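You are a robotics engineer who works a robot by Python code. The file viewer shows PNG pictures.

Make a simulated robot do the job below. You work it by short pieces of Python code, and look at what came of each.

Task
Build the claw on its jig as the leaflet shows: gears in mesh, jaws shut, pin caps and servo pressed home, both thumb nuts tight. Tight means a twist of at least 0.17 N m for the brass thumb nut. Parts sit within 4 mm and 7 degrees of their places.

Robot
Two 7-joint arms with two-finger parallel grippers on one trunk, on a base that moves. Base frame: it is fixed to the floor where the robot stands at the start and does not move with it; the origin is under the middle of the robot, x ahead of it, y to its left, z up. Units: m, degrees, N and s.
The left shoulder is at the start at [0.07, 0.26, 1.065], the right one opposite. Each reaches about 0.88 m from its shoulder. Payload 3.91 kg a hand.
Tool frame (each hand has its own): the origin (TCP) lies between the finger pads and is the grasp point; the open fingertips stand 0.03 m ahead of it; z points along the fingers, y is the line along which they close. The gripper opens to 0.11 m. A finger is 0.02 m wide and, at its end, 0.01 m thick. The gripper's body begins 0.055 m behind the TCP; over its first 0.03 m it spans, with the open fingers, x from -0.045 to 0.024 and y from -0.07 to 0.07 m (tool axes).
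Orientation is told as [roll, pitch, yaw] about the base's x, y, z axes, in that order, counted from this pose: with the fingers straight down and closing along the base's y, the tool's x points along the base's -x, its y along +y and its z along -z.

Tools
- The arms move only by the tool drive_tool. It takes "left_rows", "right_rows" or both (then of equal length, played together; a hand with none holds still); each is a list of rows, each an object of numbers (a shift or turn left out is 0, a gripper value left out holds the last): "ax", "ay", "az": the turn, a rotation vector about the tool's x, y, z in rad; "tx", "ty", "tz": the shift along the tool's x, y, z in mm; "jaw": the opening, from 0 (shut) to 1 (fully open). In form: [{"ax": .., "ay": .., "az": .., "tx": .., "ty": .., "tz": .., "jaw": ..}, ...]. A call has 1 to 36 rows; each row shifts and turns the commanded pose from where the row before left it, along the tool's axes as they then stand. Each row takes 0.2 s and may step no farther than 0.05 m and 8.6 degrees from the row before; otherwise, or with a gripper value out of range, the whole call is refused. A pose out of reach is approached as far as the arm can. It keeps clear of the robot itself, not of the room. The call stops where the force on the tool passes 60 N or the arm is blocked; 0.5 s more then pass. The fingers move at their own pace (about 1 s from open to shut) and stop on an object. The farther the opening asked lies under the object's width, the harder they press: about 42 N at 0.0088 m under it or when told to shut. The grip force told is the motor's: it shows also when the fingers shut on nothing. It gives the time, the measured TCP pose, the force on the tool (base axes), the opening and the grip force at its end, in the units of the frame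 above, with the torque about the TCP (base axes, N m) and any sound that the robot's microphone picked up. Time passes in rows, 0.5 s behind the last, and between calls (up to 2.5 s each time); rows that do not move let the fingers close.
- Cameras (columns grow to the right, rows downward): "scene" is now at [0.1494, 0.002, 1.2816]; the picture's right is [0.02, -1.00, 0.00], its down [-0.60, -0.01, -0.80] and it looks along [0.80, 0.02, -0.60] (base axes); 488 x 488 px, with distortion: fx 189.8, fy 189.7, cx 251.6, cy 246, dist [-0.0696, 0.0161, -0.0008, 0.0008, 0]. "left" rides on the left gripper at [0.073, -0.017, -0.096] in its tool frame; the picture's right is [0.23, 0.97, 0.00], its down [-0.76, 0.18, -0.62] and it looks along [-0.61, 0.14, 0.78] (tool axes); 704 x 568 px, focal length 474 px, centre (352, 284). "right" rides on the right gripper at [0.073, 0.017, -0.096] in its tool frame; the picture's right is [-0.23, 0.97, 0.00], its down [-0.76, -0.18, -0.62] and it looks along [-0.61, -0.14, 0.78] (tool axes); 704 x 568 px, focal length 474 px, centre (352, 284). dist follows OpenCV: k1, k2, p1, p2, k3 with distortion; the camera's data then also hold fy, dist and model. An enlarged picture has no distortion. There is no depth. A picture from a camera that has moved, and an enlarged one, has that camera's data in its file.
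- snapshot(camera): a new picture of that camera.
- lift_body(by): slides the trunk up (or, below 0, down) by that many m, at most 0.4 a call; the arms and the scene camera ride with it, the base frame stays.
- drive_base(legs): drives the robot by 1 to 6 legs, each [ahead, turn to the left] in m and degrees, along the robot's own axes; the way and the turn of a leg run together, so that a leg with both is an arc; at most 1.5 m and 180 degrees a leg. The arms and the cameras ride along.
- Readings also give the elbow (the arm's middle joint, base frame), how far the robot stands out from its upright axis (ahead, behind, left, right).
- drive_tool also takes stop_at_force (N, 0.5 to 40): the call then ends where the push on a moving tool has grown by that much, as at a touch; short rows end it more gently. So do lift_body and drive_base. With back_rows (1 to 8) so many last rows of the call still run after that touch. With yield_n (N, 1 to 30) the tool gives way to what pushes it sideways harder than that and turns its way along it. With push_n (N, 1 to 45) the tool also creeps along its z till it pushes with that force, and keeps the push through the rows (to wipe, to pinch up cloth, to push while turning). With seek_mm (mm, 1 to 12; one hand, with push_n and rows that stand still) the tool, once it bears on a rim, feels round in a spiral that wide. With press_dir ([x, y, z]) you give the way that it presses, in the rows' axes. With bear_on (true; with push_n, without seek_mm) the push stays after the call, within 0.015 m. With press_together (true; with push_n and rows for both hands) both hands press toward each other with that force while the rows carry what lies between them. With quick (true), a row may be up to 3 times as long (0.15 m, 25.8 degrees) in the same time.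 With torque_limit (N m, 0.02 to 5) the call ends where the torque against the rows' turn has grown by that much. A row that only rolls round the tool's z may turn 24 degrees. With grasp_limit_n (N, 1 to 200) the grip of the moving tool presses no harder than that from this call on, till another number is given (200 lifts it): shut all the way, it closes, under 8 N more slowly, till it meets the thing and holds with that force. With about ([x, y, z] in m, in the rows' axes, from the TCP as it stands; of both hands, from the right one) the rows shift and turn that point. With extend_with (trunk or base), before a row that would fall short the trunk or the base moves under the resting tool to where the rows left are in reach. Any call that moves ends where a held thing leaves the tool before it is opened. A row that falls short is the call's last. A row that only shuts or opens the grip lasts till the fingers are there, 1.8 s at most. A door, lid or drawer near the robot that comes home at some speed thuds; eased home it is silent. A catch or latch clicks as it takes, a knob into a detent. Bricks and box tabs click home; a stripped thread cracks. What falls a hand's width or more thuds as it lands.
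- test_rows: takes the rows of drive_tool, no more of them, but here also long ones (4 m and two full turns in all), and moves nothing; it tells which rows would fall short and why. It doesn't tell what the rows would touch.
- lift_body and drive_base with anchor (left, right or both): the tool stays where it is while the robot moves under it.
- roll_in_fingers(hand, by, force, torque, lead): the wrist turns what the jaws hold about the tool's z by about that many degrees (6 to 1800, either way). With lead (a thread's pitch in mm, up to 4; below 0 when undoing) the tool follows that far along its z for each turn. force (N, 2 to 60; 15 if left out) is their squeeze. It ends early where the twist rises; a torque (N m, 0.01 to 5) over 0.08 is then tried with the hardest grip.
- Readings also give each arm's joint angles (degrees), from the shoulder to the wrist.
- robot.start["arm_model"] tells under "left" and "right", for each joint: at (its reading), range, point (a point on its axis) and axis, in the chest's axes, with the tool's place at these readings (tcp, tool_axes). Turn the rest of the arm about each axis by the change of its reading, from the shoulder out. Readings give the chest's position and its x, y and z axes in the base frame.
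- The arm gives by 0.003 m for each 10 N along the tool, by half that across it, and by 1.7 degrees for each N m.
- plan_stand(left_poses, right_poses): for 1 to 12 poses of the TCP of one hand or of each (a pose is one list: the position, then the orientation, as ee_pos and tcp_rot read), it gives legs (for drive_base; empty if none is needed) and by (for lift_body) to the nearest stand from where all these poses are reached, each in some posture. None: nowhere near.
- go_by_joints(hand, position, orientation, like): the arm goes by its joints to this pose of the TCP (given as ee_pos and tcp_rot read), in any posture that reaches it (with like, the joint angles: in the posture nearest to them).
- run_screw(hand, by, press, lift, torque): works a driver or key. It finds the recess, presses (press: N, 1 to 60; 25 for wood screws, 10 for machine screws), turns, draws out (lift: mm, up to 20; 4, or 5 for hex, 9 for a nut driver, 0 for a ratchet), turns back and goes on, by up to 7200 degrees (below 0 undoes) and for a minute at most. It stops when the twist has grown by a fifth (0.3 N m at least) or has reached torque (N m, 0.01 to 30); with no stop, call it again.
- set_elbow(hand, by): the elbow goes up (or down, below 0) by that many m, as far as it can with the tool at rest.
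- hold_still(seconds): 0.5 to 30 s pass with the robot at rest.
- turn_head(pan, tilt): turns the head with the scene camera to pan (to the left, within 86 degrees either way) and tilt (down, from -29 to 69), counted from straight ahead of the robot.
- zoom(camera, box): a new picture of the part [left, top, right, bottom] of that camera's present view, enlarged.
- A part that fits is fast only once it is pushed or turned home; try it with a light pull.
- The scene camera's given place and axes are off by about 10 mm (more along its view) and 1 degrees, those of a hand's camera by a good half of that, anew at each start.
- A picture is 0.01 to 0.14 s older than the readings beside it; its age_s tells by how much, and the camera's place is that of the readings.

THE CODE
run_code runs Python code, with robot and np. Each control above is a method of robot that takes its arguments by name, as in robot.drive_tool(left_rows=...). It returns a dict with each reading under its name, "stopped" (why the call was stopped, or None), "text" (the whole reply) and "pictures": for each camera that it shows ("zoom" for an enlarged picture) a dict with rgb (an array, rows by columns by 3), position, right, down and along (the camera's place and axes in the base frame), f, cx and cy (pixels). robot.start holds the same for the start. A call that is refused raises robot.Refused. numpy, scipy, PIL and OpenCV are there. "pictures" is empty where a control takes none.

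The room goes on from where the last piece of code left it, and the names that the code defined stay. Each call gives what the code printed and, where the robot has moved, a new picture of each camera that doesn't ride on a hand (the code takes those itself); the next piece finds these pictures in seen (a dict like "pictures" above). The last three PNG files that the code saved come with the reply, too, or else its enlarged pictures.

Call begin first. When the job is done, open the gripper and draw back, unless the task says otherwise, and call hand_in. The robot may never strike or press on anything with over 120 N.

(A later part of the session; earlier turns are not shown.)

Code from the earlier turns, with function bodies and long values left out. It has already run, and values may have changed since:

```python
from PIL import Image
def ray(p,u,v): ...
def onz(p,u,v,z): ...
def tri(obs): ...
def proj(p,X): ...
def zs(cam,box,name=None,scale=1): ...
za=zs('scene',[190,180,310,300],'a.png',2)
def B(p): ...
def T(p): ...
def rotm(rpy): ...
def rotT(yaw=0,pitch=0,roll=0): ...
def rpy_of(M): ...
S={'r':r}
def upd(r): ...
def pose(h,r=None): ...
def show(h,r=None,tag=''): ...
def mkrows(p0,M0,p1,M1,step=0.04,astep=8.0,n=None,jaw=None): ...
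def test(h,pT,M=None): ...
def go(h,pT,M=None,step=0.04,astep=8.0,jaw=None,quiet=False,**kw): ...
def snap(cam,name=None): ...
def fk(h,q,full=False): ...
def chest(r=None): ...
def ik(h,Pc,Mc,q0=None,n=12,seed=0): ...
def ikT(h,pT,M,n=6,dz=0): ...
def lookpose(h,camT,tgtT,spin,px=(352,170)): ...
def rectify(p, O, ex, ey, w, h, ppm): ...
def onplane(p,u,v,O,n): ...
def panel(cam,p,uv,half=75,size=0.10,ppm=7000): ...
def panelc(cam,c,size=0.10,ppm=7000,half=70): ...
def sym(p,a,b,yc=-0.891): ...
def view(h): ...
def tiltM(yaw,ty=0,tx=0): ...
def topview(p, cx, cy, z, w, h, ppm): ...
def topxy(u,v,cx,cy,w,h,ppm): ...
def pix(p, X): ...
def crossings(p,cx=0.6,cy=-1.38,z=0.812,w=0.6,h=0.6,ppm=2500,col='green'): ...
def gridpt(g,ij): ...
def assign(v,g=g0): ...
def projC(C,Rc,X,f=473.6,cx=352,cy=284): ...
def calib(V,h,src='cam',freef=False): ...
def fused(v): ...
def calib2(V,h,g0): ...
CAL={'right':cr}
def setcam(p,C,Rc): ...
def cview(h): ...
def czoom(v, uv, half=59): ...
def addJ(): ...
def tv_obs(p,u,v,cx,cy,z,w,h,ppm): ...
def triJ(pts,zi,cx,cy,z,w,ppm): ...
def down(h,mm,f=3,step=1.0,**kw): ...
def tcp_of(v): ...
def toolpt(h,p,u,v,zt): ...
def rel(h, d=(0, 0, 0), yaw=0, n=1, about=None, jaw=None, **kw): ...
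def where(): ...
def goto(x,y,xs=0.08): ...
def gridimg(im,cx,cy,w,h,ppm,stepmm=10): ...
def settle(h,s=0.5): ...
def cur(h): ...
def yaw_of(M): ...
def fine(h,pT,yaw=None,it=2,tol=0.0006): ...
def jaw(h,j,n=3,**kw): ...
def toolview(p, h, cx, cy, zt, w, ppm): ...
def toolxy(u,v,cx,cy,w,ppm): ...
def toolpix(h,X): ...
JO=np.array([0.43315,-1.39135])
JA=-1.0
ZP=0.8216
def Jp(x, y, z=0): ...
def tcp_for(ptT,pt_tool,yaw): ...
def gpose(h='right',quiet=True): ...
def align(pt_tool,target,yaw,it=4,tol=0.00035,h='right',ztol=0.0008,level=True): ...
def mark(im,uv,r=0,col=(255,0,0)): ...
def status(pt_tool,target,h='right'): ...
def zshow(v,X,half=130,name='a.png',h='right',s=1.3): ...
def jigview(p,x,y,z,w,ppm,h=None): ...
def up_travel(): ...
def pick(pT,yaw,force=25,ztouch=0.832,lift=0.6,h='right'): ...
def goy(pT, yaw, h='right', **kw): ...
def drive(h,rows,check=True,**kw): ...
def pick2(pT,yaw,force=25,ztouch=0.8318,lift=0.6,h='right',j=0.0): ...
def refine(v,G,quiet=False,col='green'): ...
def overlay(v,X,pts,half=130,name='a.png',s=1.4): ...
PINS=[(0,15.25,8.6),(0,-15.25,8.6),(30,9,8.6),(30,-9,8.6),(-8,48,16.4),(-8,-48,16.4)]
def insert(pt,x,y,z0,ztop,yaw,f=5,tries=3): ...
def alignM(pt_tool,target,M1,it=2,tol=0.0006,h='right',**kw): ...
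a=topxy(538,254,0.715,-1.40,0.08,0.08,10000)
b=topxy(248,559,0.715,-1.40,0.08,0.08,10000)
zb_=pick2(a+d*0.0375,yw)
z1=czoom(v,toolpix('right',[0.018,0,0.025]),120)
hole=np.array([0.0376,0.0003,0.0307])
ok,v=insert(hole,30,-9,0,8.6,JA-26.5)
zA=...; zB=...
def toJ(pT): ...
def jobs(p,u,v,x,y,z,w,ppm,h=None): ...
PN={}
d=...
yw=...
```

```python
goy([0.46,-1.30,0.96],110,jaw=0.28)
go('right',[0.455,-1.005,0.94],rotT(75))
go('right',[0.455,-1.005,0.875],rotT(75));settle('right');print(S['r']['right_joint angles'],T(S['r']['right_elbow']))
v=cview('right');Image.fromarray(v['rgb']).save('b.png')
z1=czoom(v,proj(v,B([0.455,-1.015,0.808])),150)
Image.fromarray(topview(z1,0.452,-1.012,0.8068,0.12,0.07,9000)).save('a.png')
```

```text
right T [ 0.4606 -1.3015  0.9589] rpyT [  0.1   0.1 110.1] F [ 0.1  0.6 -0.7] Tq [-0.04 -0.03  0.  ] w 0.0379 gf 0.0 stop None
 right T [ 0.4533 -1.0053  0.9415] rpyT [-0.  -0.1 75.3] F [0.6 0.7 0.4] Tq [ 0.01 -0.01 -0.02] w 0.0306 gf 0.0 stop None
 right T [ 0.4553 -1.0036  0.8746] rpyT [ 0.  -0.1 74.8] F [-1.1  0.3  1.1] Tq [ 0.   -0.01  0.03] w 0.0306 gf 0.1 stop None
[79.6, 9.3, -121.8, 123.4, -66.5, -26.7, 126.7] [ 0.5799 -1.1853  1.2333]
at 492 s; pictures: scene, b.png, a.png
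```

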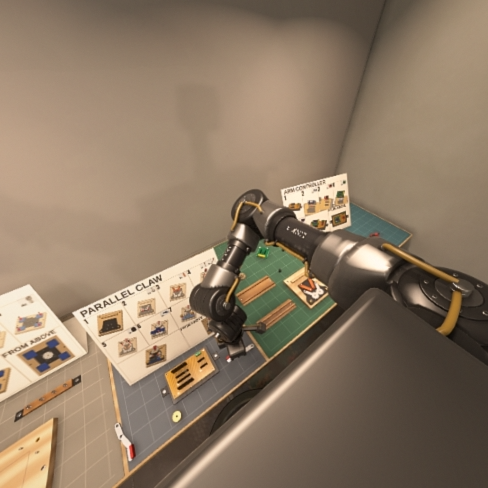

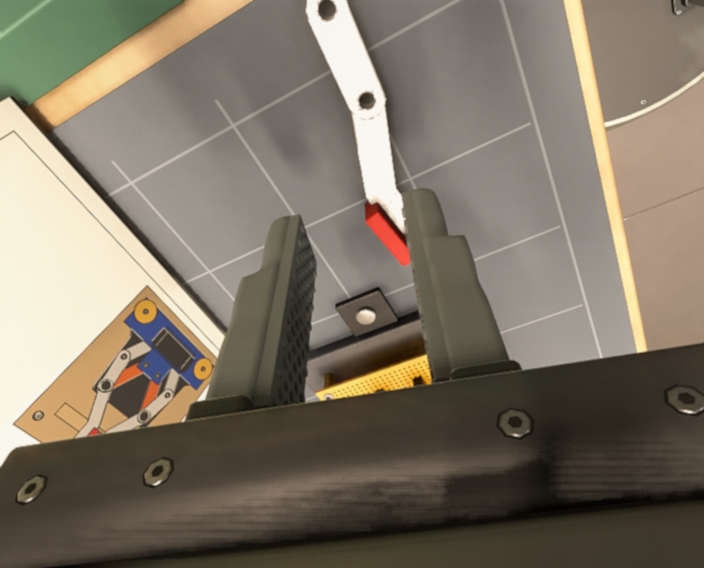

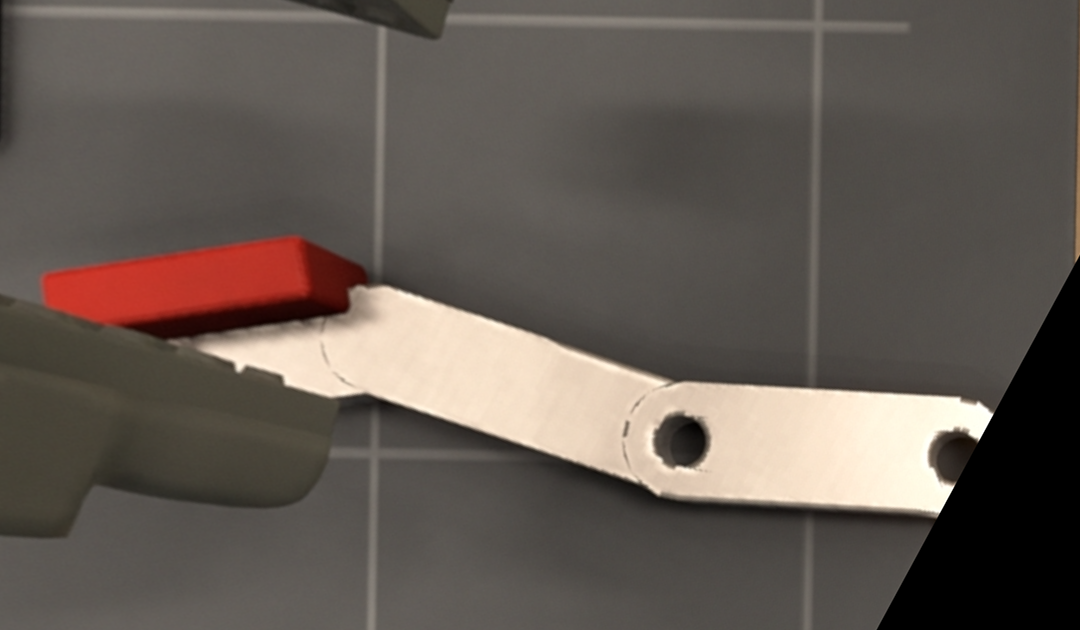

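```python
a=topxy(682,440,0.452,-1.012,0.12,0.07,9000);yw=72.0;d=np.array([np.cos(np.radians(yw)),np.sin(np.radians(yw))])
go('right',[*(a+d*0.018),0.86],rotT(yw),jaw=0.22)
if pick(a+d*0.018,yw,force=30):
    pg=cur('right')[0]
    v0=cview('right')
    rel('right',(0,0,75),n=6)
    v=cview('right');z1=czoom(v,toolpix('right',[0.03,0,0.025]),125)
    zb_=0.0306
    Image.fromarray(toolview(z1,'right',0.026,0,zb_-0.005,0.075,12000)).save('a.png')
    Image.fromarray(np.hstack([v0['rgb'],v['rgb']])).save('b.png')
```

```text
right T [ 0.444  -1.0115  0.8608] rpyT [ 0.   0.1 72.3] F [ 0.  -0.3 -0.1] Tq [ 0.01 -0.02 -0.01] w 0.0243 gf 0.0 stop None
fine [ 0.4435 -1.011   0.8389] [-0.02 -0.03 71.78]
 right T [ 0.4427 -1.0094  0.8325] rpyT [ 0.   0.  71.8] F [-0.3 -0.8 -0.1] Tq [-0.01 -0.04  0.  ] w 0.0243 gf 0.1 stop stopped in row 17 (right hand): the force on the tool changed by as much as was asked; the commanded pose now lies on the row's line, as far along as the tool got
 right T [ 0.4429 -1.0094  0.8324] rpyT [ 0.   0.  71.8] F [-0.3  0.6 -0.7] Tq [ 0.01  0.02 -0.02] w 0.0108 gf 27.8 stop None
gripped at [ 0.4434 -1.0089  0.8329]
at 501 s; pictures: scene, a.png, b.png
```

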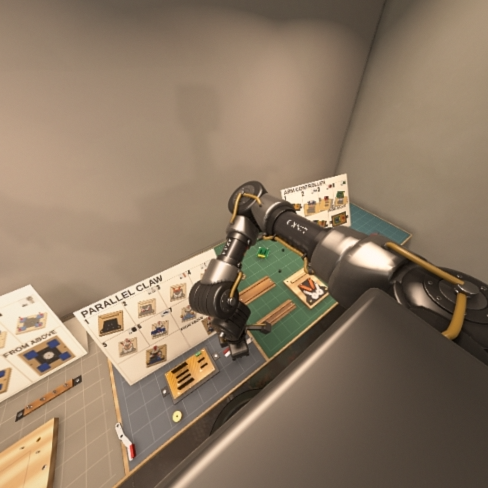

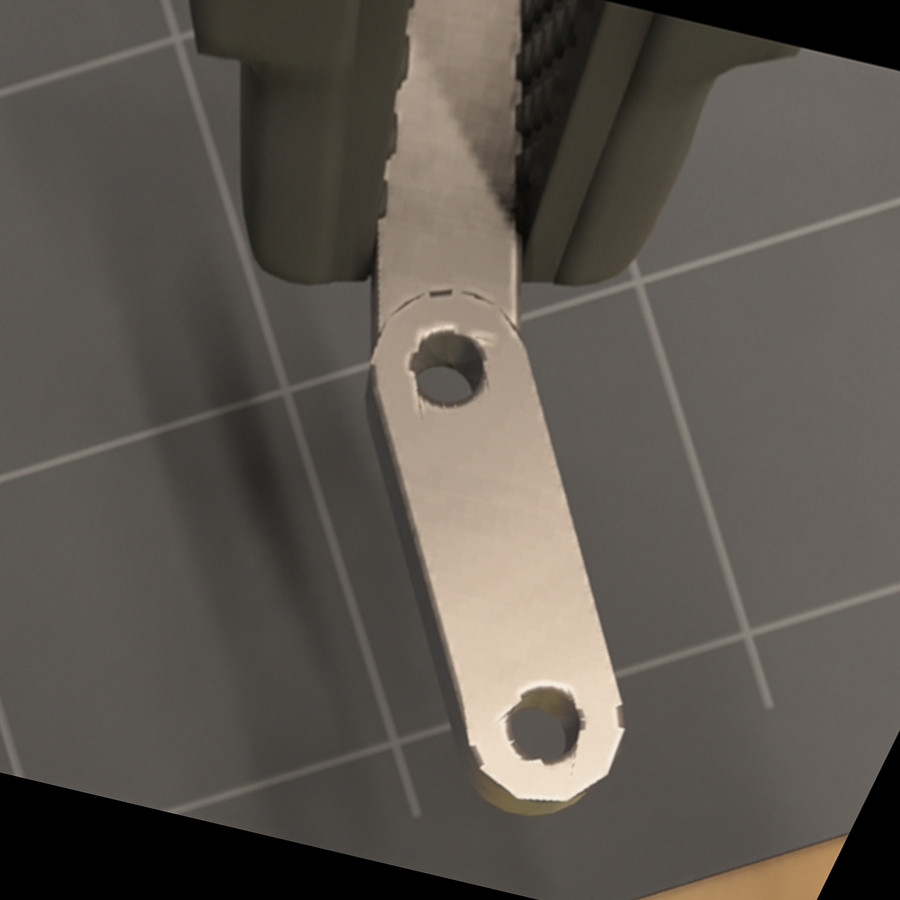

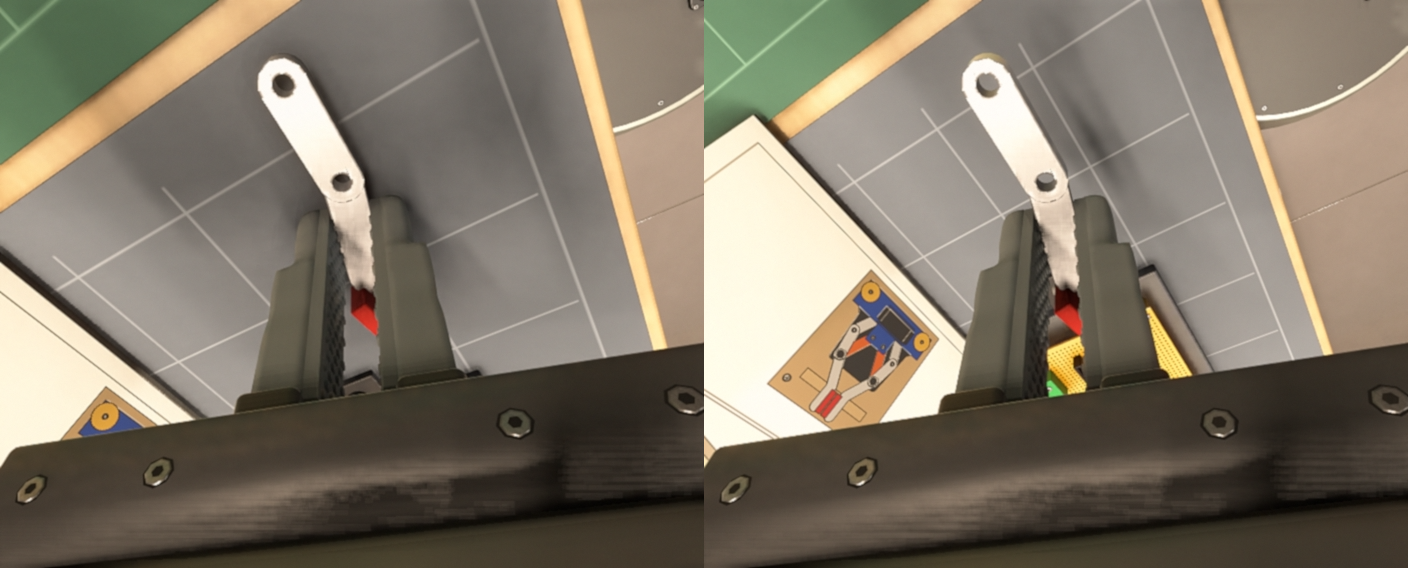

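```python
def inhand(h,u,v,cx,cy,w,ppm,zproj,ztrue):
    xy=toolxy(u,v,cx,cy,w,ppm);c=CAL[h]['p'];return np.r_[c[:2]+(xy-c[:2])*(ztrue-c[2])/(zproj-c[2]),ztrue]
h1=inhand('right',448,368,0.026,0,0.075,12000,0.0256,0.0246);h2=inhand('right',543,725,0.026,0,0.075,12000,0.0256,0.0246);h1[2]=h2[2]=0.0306
def jaw_yaw(h1,h2,s):
    d=h1-h2;dd=PN['l'+s]-PN['g'+s];return JA+np.degrees(np.arctan2(dd[1],dd[0]))-np.degrees(np.arctan2(d[1],-d[0]))
yw=jaw_yaw(h1,h2,'L');print(h1,h2,np.linalg.norm(h1-h2),yw)
go('right',[0.47,-1.15,0.96],rotT(50))
goy(tcp_for(Jp(*PN['lL'][:2],60),h1,yw),yw)
align(h1,Jp(*PN['lL'][:2],30),yw,it=1,tol=0.001)
v=align(h1,Jp(*PN['lL'][:2],22.2),yw,it=5)
p,M=tcp_of(v);print(toJ(p+T(M@h1))-PN['lL'],toJ(p+T(M@h2))-PN['gL'])
z1=overlay(v,[0.03,0,0.03],PINS+list(PN.values()))
```

```text
[0.0196 0.0003 0.0306] [ 0.0492 -0.0076  0.0306] 0.030543235023411965 -27.481091207033366
 right T [ 0.4674 -1.1518  0.9597] rpyT [-0.   0.2 49.8] F [-0.1 -1.1 -0.5] Tq [ 0.01 -0.01 -0.02] w 0.0108 gf 27.6 stop None
 right T [ 0.5218 -1.3719  0.912 ] rpyT [  0.    0.  -27.5] F [-0.8  0.2 -0.2] Tq [-0.01  0.01  0.03] w 0.0108 gf 28.1 stop None
aligned it 1 err mm [-0.14 -0.49  0.46] rpy [ -0.02   0.01 -27.44] grid n 180
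aligned it 2 err mm [ 0.07  0.04 -0.22] rpy [ -0.02  -0.02 -27.42] grid n 164
[-0.0674 -0.0435  1.9297] [ 0.4335 -0.1768  8.1023]
at 507 s; pictures: scene, a.png
```

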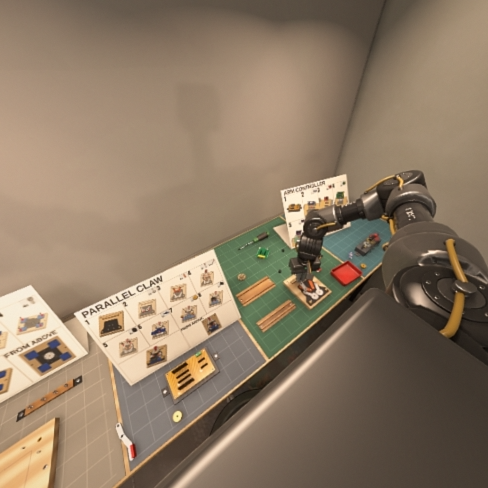

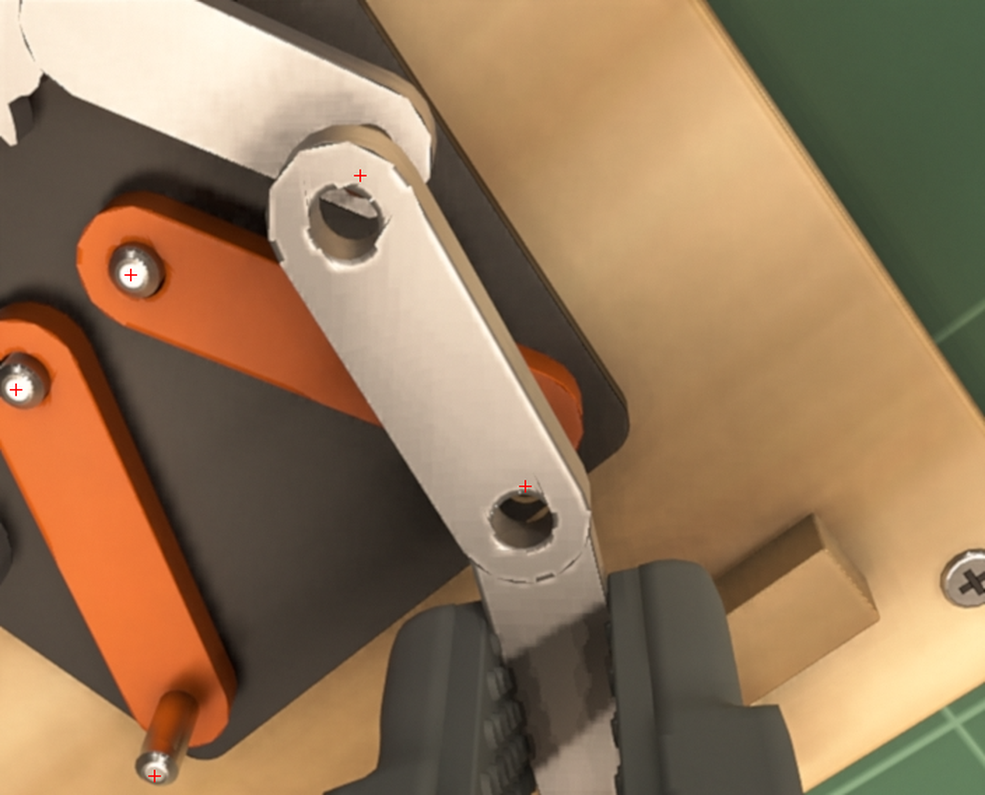

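```python
def sink(pt,x,y,z0,f=5,tries=3,over=1.2):
    for k in range(tries):
        p,M,v=gpose();e=(p+T(M@pt)-Jp(x,y,z0))*1000
        r=down('right',e[2]+over,f,0.5)
        p,M,v=gpose();e=(p+T(M@pt)-Jp(x,y,z0))*1000;print('left to go',np.round(e,2))
        if e[2]<0.8: return True,v
    return False,v
ok,v=sink(h1,*PN['lL'][:2],6,tries=2)
z1=overlay(v,[0.03,0,0.03],[])
```

```text
right T [ 0.5181 -1.3728  0.859 ] rpyT [ -0.1  -0.1 -27.4] F [-0.2 -0.4  3.9] Tq [ 0.   -0.01 -0.01] w 0.0108 gf 27.8 stop None
left to go [ 0.05 -0.24  0.21]
at 515 s; pictures: scene, a.png
```

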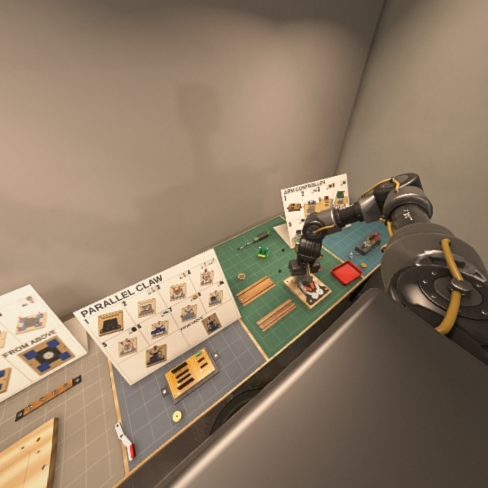

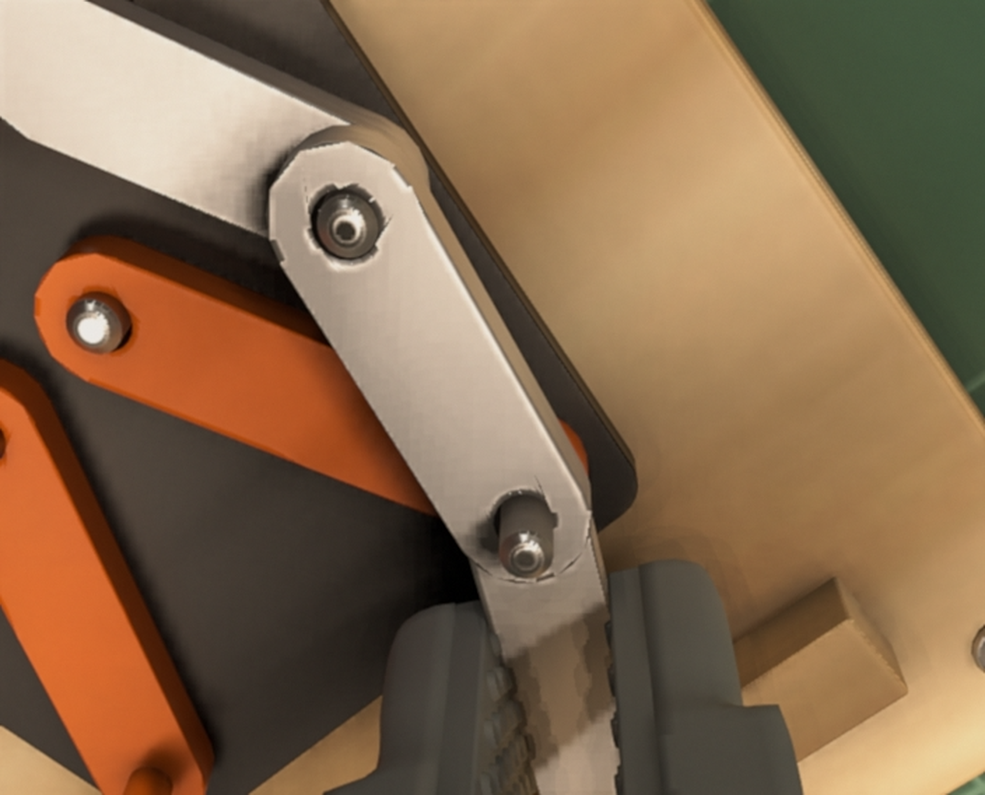

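```python
rel('right',(0,0,0.8));jaw('right',0.16);rel('right',(0,0,35),n=5)
def survey(name='a.png',yaw=180):
    p=T(pose('right')[0]);go('right',[p[0],p[1],max(p[2],0.93)],quiet=True)
    goy(Jp(40 if yaw==180 else 25,0,125),JA+yaw,jaw=1.0);settle('right')
    p,M,v=gpose();z=czoom(v,proj(v,B(Jp(55,0,10))),170);Image.fromarray(jigview(z,55,0,12,150,6,170)).save(name);return v,z
up_travel();upd(robot.turn_head(pan=-20,tilt=55))
goto(0.03,-0.42)
upd(robot.lift_body(by=1.33-chest()[0][2]))
go('right',[0.47,-0.70,1.10],rotT(60),jaw=0.28)
goy([0.44,-0.64,0.95],200)
go('right',[0.44,-0.64,0.88],rotT(200));settle('right');print(S['r']['right_joint angles'],T(S['r']['right_elbow']))
v=cview('right');Image.fromarray(v['rgb']).save('b.png')
z1=czoom(v,proj(v,B([0.455,-0.63,0.808])),160)
Image.fromarray(topview(z1,0.445,-0.635,0.8078,0.08,0.12,8000)).save('a.png')
```

```text
right T [ 0.5189 -1.374   0.8581] rpyT [  0.   -0.1 -27.4] F [0.9 0.2 1.7] Tq [ 0.05 -0.03  0.  ] w 0.0176 gf 0.6 stop None
 right T [ 0.6084 -1.2296  1.2519] rpyT [ 0.  -0.1 14.8] F [0.1 0.  0.5] Tq [-0.01 -0.04  0.02] w 0.0176 gf 0.1 stop None
at [ 0.028 -0.417  0.55 ] chest z 1.38
 right T [ 0.4701 -0.7017  1.0987] rpyT [ 0.  0. 60.] F [-0.6  0.6  0.2] Tq [-0.03  0.01  0.01] w 0.0307 gf 0.1 stop None
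 right T [ 0.44   -0.6405  0.9493] rpyT [   0.3    0.  -159.9] F [-0.2 -0.4 -1. ] Tq [ 0.01 -0.01  0.01] w 0.0307 gf 0.0 stop None
 right T [ 0.4396 -0.639   0.8799] rpyT [  -0.2    0.  -160. ] F [ 1.3 -0.3 -0.5] Tq [-0.01  0.04  0.01] w 0.0307 gf 0.1 stop None
[83.4, 29.3, -124.2, 112.2, -56.3, -18.7, -30.5] [ 0.4405 -0.8364  1.2731]
at 546 s; pictures: scene, b.png, a.png
```

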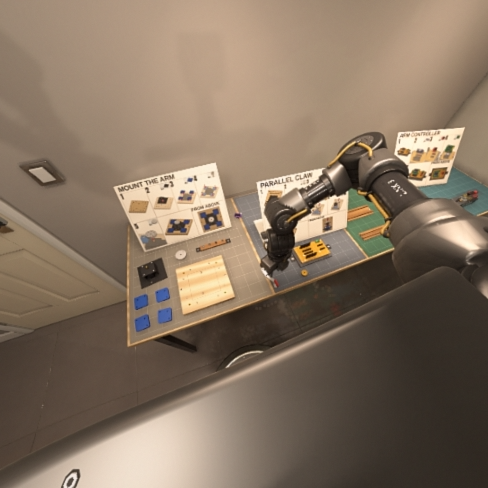

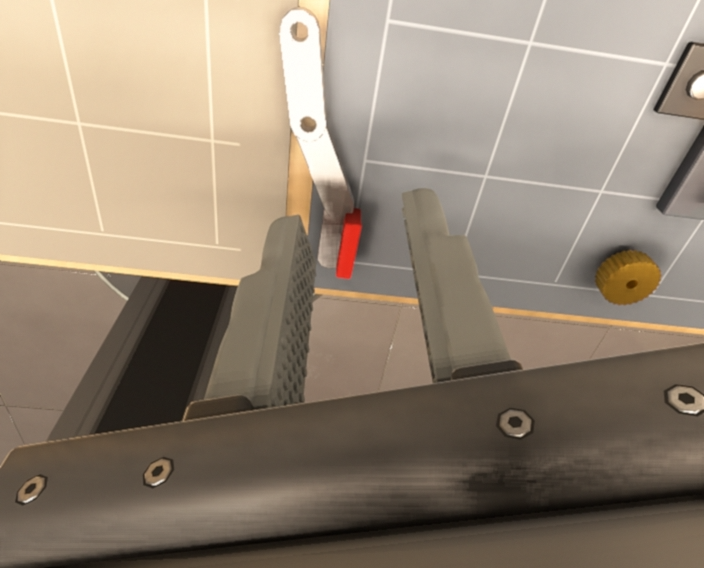

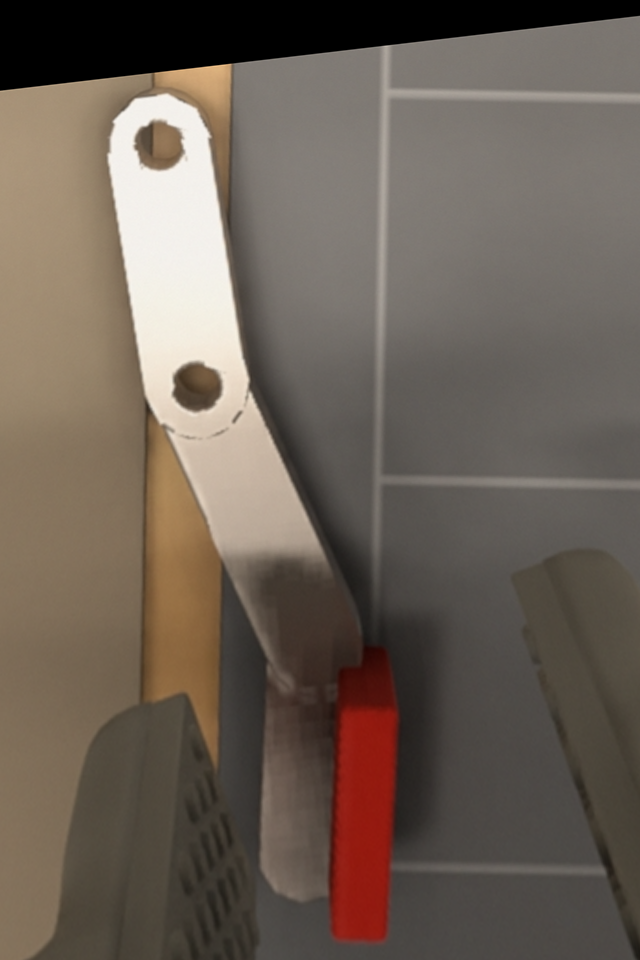

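```python
a=topxy(198,386,0.445,-0.635,0.08,0.12,8000);yw=203.9;d=np.array([np.cos(np.radians(yw)),np.sin(np.radians(yw))])
print('nut1',T(onz(v,631,284,0.811)))
go('right',[*(a+d*0.018),0.86],rotT(yw),jaw=0.22)
if pick(a+d*0.018,yw,force=30):
    rel('right',(0,0,75),n=6)
    goy([0.47,-0.70,1.0],100)
    goy([0.48,-0.75,1.05],30)
    up_travel()
    goto(0.14,-0.89)
    upd(robot.lift_body(by=1.32-chest()[0][2]));upd(robot.turn_head(pan=-35,tilt=45))
    go('right',[0.53,-1.40,1.05],rotT(25))
    go('right',Jp(85,-20,90),rotT(25));settle('right')
    p,M,v=gpose(quiet=False);z1=czoom(v,toolpix('right',[0.03,0,0.025]),125)
    Image.fromarray(toolview(z1,'right',0.026,0,0.0246,0.075,12000)).save('a.png')
```

```text
nut1 [ 0.4018 -0.7706  0.811 ]
 right T [ 0.4396 -0.6253  0.8593] rpyT [  -0.2   -0.2 -156.1] F [-0.3  0.1 -0.4] Tq [-0.01  0.01  0.  ] w 0.0237 gf 0.0 stop None
fine [ 0.4412 -0.6271  0.8389] [   0.08    0.21 -156.17]
 right T [ 0.4419 -0.627   0.8325] rpyT [   0.1    0.2 -156.1] F [ 0.4  0.1 -0.1] Tq [ 0.01 -0.01 -0.01] w 0.0237 gf 0.0 stop stopped in row 17 (right hand): the force on the tool changed by as much as was asked; the commanded pose now lies on the row's line, as far along as the tool got
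 right T [ 0.4401 -0.626   0.8327] rpyT [   0.1    0.2 -156.2] F [-0.7 -0.9  0.1] Tq [ 0.03 -0.01  0.  ] w 0.0109 gf 27.9 stop None
gripped at [ 0.4404 -0.6271  0.8327]
 right T [ 0.4686 -0.7     0.9993] rpyT [  0.   0. 100.] F [0.7 0.2 0.1] Tq [-0.02 -0.02  0.  ] w 0.0109 gf 27.0 stop None
 right T [ 0.4799 -0.7504  1.0499] rpyT [-0.  -0.2 30.1] F [ 0.4 -0.6  0.9] Tq [ 0.01  0.04 -0.01] w 0.0109 gf 27.1 stop None
 right T [ 0.499  -0.7579  1.2508] rpyT [-0.1  0.  14.6] F [-0.2  0.4 -0.8] Tq [ 0.01 -0.01 -0.02] w 0.0109 gf 27.3 stop None
at [ 0.145 -0.896  0.611] chest z 1.3791
 right T [ 0.5297 -1.4008  1.0483] rpyT [ 0.1  0.4 24.8] F [ 0.6  0.3 -0.8] Tq [ 0.01 -0.03 -0.02] w 0.0109 gf 27.7 stop None
 right T [ 0.5195 -1.4138  0.9141] rpyT [-0.3 -0.1 25.3] F [0.3 0.6 0. ] Tq [-0.02 -0.01 -0.01] w 0.0109 gf 27.2 stop None
grid n 266 shift mm [ 0.52  0.43 -0.37] rot [ 0.03  0.08 -0.03] res mm 0.041
at 585 s; pictures: scene, a.png
```

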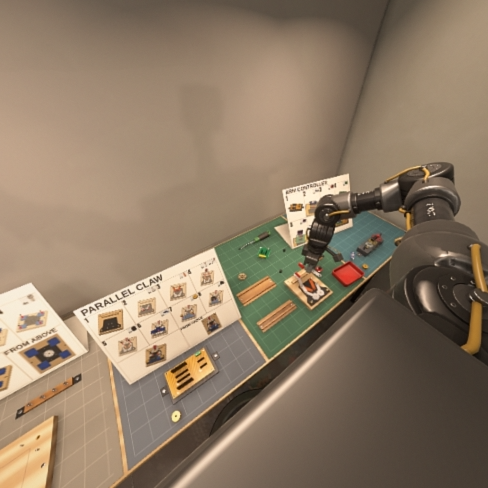

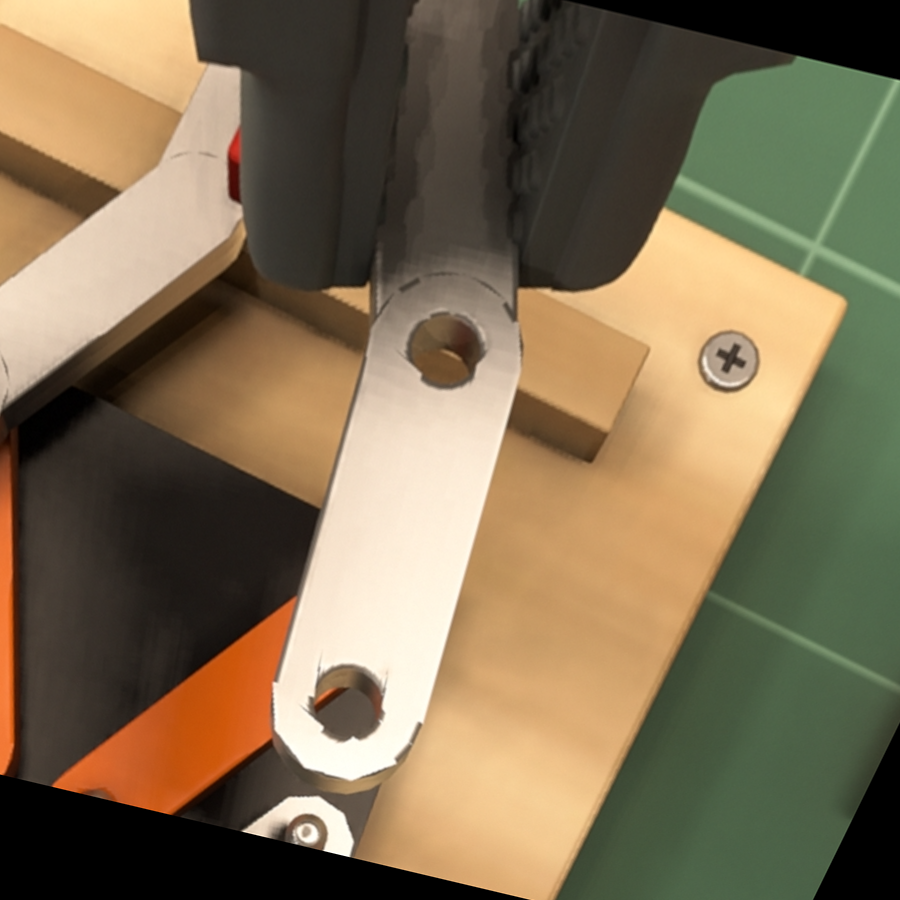

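```python
h1=np.r_[toolxy(446,350,0.026,0,0.075,12000),0.0306];h2=np.r_[toolxy(349,702,0.026,0,0.075,12000),0.0306]
yw=jaw_yaw(h1,h2,'R');print(h1,h2,yw)
go('right',tcp_for(Jp(PN['lR'][0]-8,PN['lR'][1]-42,40),h1,yw),rotT(yw));settle('right')
p,M,v=gpose();z1=czoom(v,proj(v,B(Jp(70,-10,14))),165);im=np.ascontiguousarray(z1['rgb']).copy()
for q in PINS+list(PN.values()): mark(im,proj(z1,B(Jp(*q)))-0.5,col=(0,0,255))
Image.fromarray(im).resize((1056,852),Image.LANCZOS).save('a.png')
Image.fromarray(jigview(v,80,0,18,100,8,110)).save('b.png')
```

```text
[0.0177 0.0003 0.0306] [0.047  0.0084 0.0306] 26.416195277653763
 right T [ 0.5074 -1.4542  0.8914] rpyT [ 0.2 -0.2 26.3] F [ 0.4  0.  -0.8] Tq [-0.01 -0.01  0.  ] w 0.0109 gf 27.4 stop None
at 586 s; pictures: scene, a.png, b.png
```

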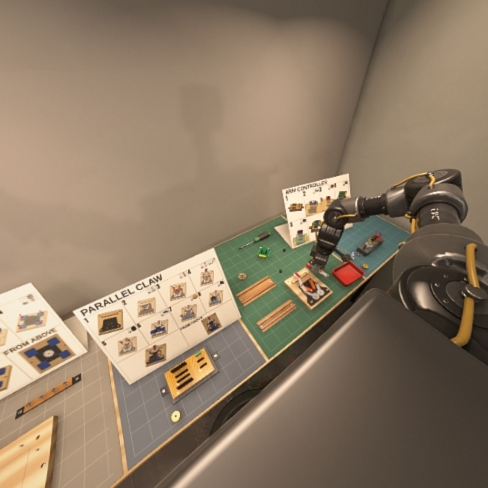

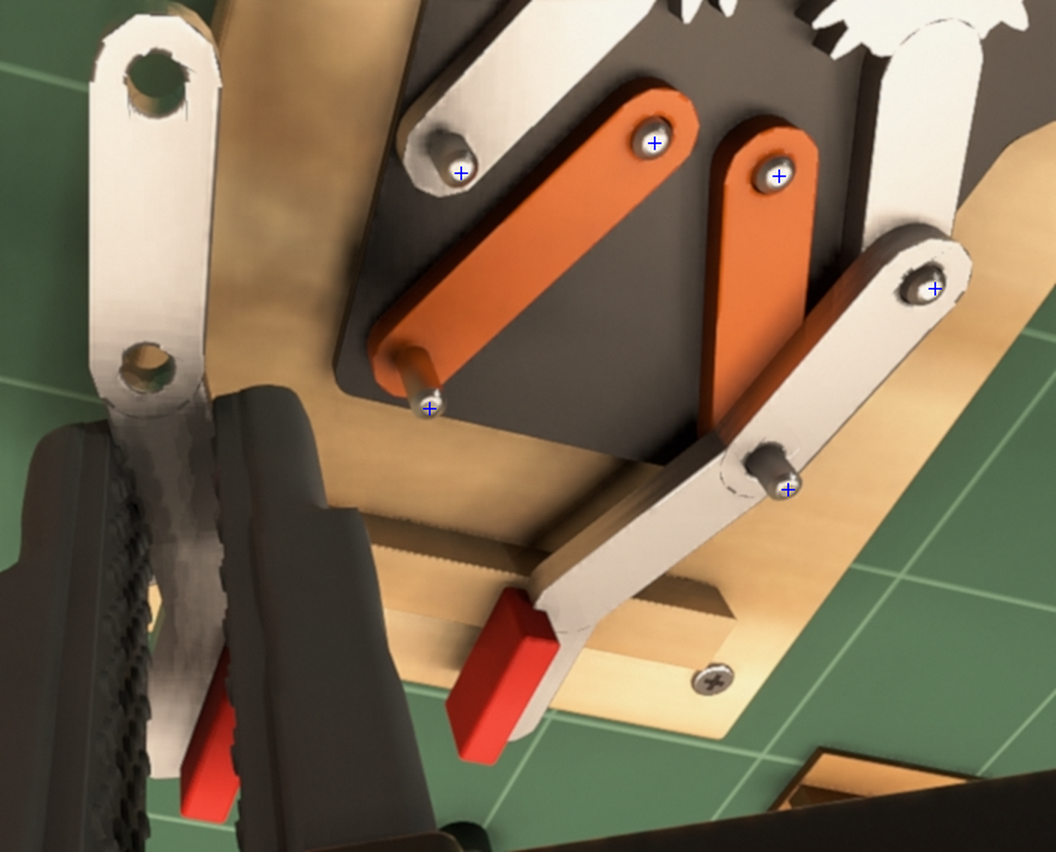

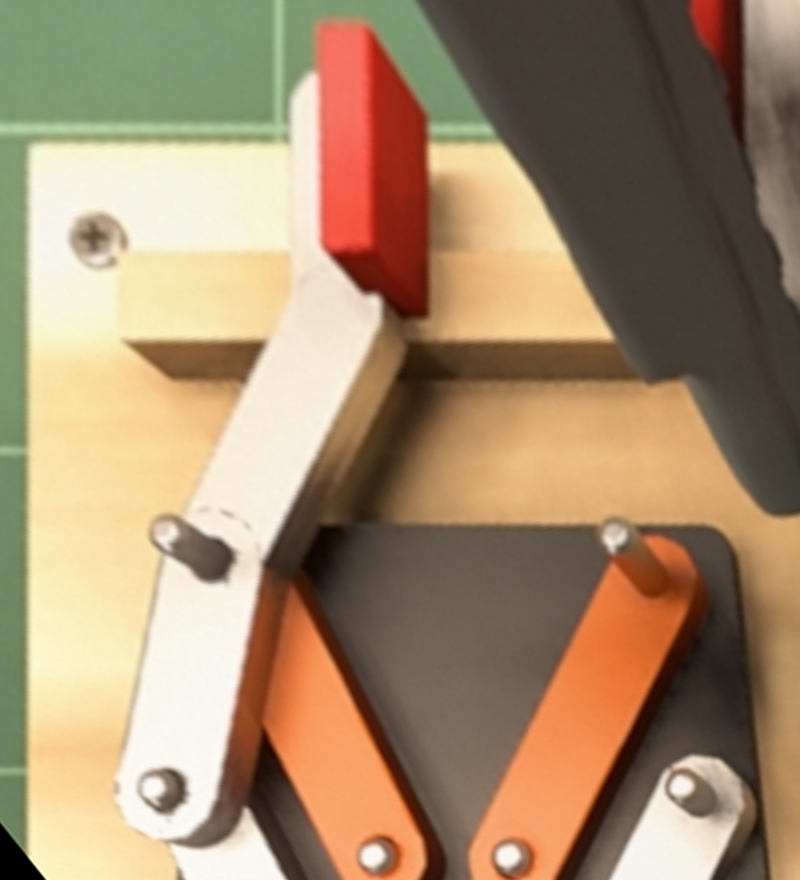

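```python
go('right',tcp_for(Jp(*PN['lR'][:2],38),h1,yw),rotT(yw))
align(h1,Jp(*PN['lR'][:2],28),yw,it=1,tol=0.001)
v=align(h1,Jp(*PN['lR'][:2],22.2),yw,it=5)
p,M=tcp_of(v);print(toJ(p+T(M@h1))-PN['lR'],toJ(p+T(M@h2))-PN['gR'])
ok,v=sink(h1,*PN['lR'][:2],6,tries=2)
z1=overlay(v,[0.025,0,0.03],[],half=150)
```

```text
right T [ 0.5164 -1.4108  0.8898] rpyT [-0.1  0.2 26.3] F [-0.1 -0.9  0.4] Tq [-0.01  0.01 -0.01] w 0.0109 gf 27.4 stop None
aligned it 1 err mm [1.05 0.9  0.39] rpy [ 0.31 -0.26 26.81] grid n 205
aligned it 5 err mm [-0.54 -0.36 -0.46] rpy [ 0.05  0.22 26.3 ] grid n 194
[0.5382 0.3725 2.4333] [0.3099 0.3889 8.4183]
 right T [ 0.5166 -1.4113  0.8579] rpyT [ 0.1  0.1 26.3] F [ 0.4 -0.6  0.7] Tq [ 0.01 -0.01 -0.02] w 0.0109 gf 27.2 stop stopped in row 36 (right hand): the force on the tool changed by as much as was asked; the commanded pose now lies on the row's line, as far along as the tool got
left to go [0.38 0.2  0.7 ]
at 600 s; pictures: scene, a.png
```

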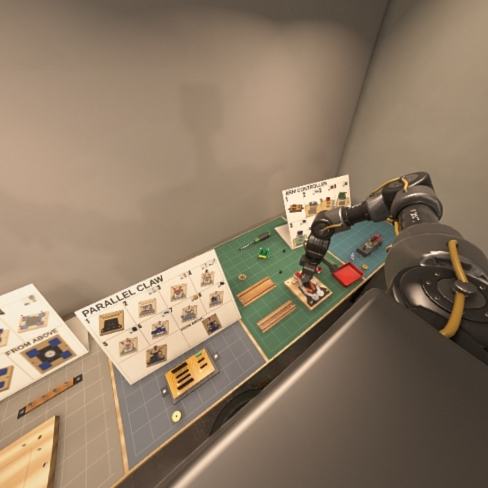

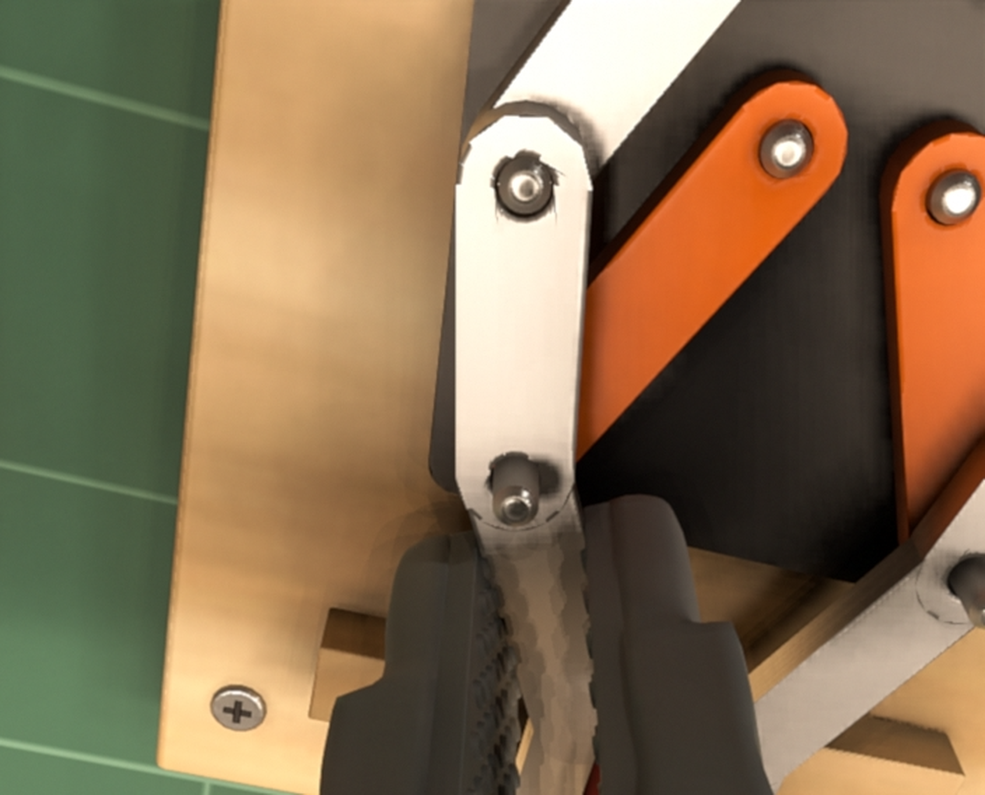

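```python
rel('right',(0,0,0.4));jaw('right',0.16);rel('right',(0,0,35),n=5)
go('right',Jp(110,0,85),rotT(JA),jaw=0.55);settle('right')
p,M,v=gpose();z1=czoom(v,proj(v,B(Jp(95,0,12))),130)
Image.fromarray(jigview(z1,98,0,12,80,11,80)).save('a.png');Image.fromarray(v['rgb']).save('b.png')
```

```text
right T [ 0.516  -1.4128  0.8579] rpyT [ 0.1  0.1 26.3] F [-0.3 -0.6  0.1] Tq [0.03 0.04 0.02] w 0.0181 gf 0.2 stop None
 right T [ 0.5434 -1.3941  0.907 ] rpyT [ 0.   0.1 -1.3] F [0.3 0.6 0.2] Tq [-0.02 -0.01  0.  ] w 0.0607 gf 0.0 stop None
at 605 s; pictures: scene, a.png, b.png
```

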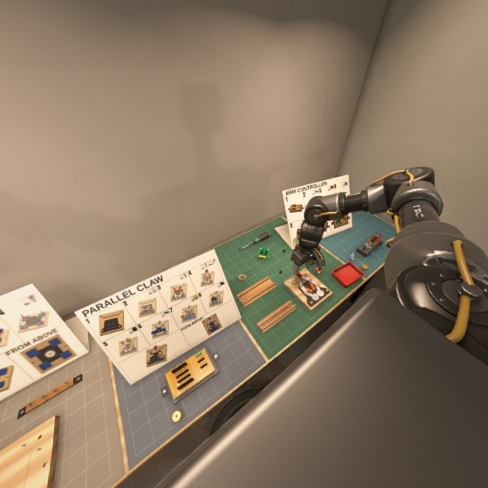

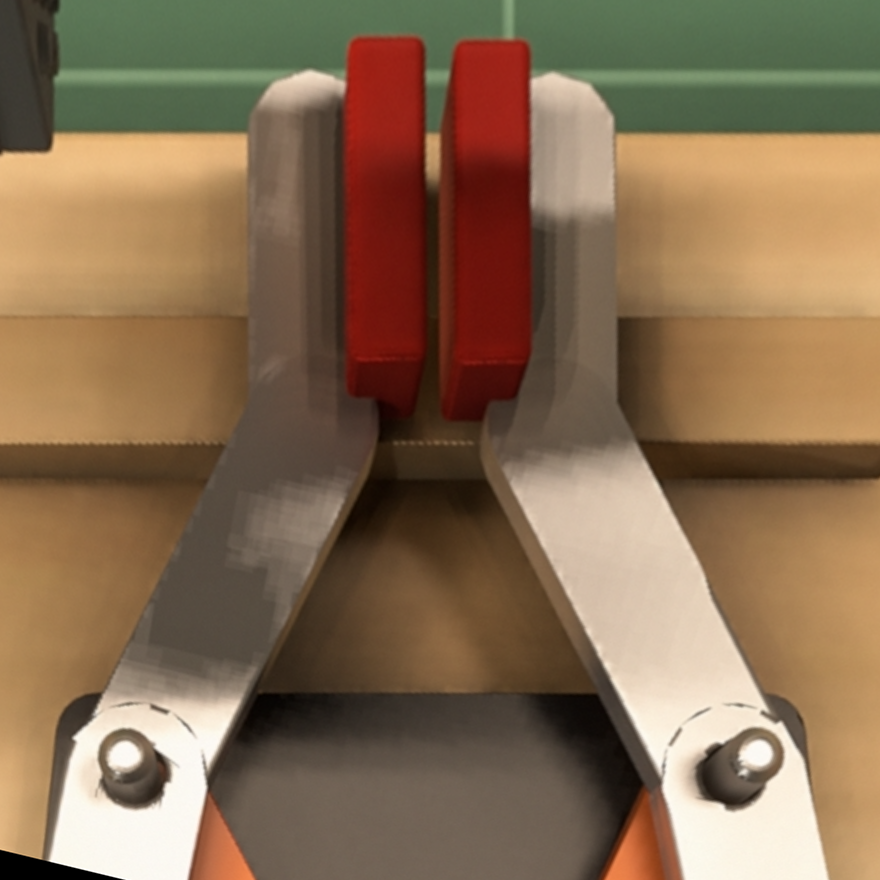

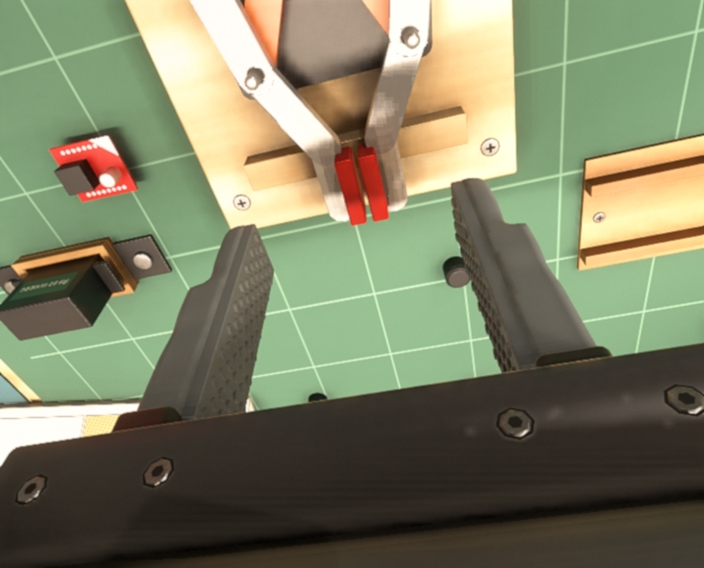

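```python
tip=np.array([0,0,0.030])
def shut_jaws(y=0.0,f=5):
    jaw('right',0.42)
    align(tip,Jp(113,y,22),JA,it=1,tol=0.0006)
    v=align(tip,Jp(113,y,7.8),JA,it=3,tol=0.0004)
    jaw('right',0.0,n=5,grasp_limit_n=f)
    p,M,v=gpose();z1=czoom(v,proj(v,B(Jp(85,0,12))),150)
    jaw('right',0.42);rel('right',(0,0,30),n=4);return z1
z0=shut_jaws(0.2)
go('right',Jp(100,-8,85),rotT(JA),jaw=0.55);settle('right')
p,M,v=gpose();z1=czoom(v,proj(v,B(Jp(95,0,12))),130)
Image.fromarray(jigview(z1,98,0,12,80,11,80)).save('a.png')
print('cap',T(onz(v,*proj(v,B([0.617,-1.357,0.812])),0.812)))
go('right',[0.625,-1.357,0.89],rotT(90),jaw=0.3);settle('right')
p,M,vA=gpose();zA=czoom(vA,proj(vA,B([0.62,-1.357,0.808])),50)
go('right',[0.62,-1.357,0.875],rotT(0));settle('right')
p,M,vB=gpose();zB=czoom(vB,proj(vB,B([0.62,-1.357,0.808])),50)
Image.fromarray(np.hstack([topview(z_,0.62,-1.357,0.8118,0.03,0.03,20000) for z_ in (zA,zB)])).save('b.png')
```

```text
right T [ 0.5415 -1.3936  0.9071] rpyT [ 0.1  0.1 -1.2] F [-0.5 -0.5  0.2] Tq [ 0.01 -0.01  0.  ] w 0.0458 gf 0.1 stop None
aligned it 1 err mm [ 1.05 -0.1   0.14] rpy [ 0.09  0.15 -1.2 ] grid n 179
aligned it 3 err mm [ 0.61  0.17 -0.5 ] rpy [ 0.07  0.11 -1.25] grid n 144
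 right T [ 0.545  -1.3922  0.8591] rpyT [ 0.1  0.  -1.2] F [-0.4 -0.2 -0.2] Tq [ 0.01 -0.01  0.03] w 0.031 gf 4.4 stop None
 right T [ 0.5459 -1.3944  0.8588] rpyT [ 0.1  0.  -1.2] F [0.1 0.1 0. ] Tq [-0.01  0.05  0.01] w 0.046 gf 0.0 stop None
 right T [ 0.5347 -1.3999  0.907 ] rpyT [ 0.2  0.2 -0.6] F [ 0.1  0.1 -0.3] Tq [ 0.01  0.02 -0.04] w 0.0607 gf 0.0 stop None
cap [ 0.617 -1.357  0.812]
 right T [ 0.6262 -1.3582  0.89  ] rpyT [-0.2 -0.2 89.9] F [-0.3  0.4  0.4] Tq [ 0.01  0.01 -0.03] w 0.0331 gf 0.1 stop None
 right T [ 0.6202 -1.3584  0.8742] rpyT [-0.2  0.1 -0.2] F [-0.1 -0.1 -0.4] Tq [ 0.02 -0.01 -0.05] w 0.0331 gf 0.0 stop None
at 627 s; pictures: scene, a.png, b.png
```

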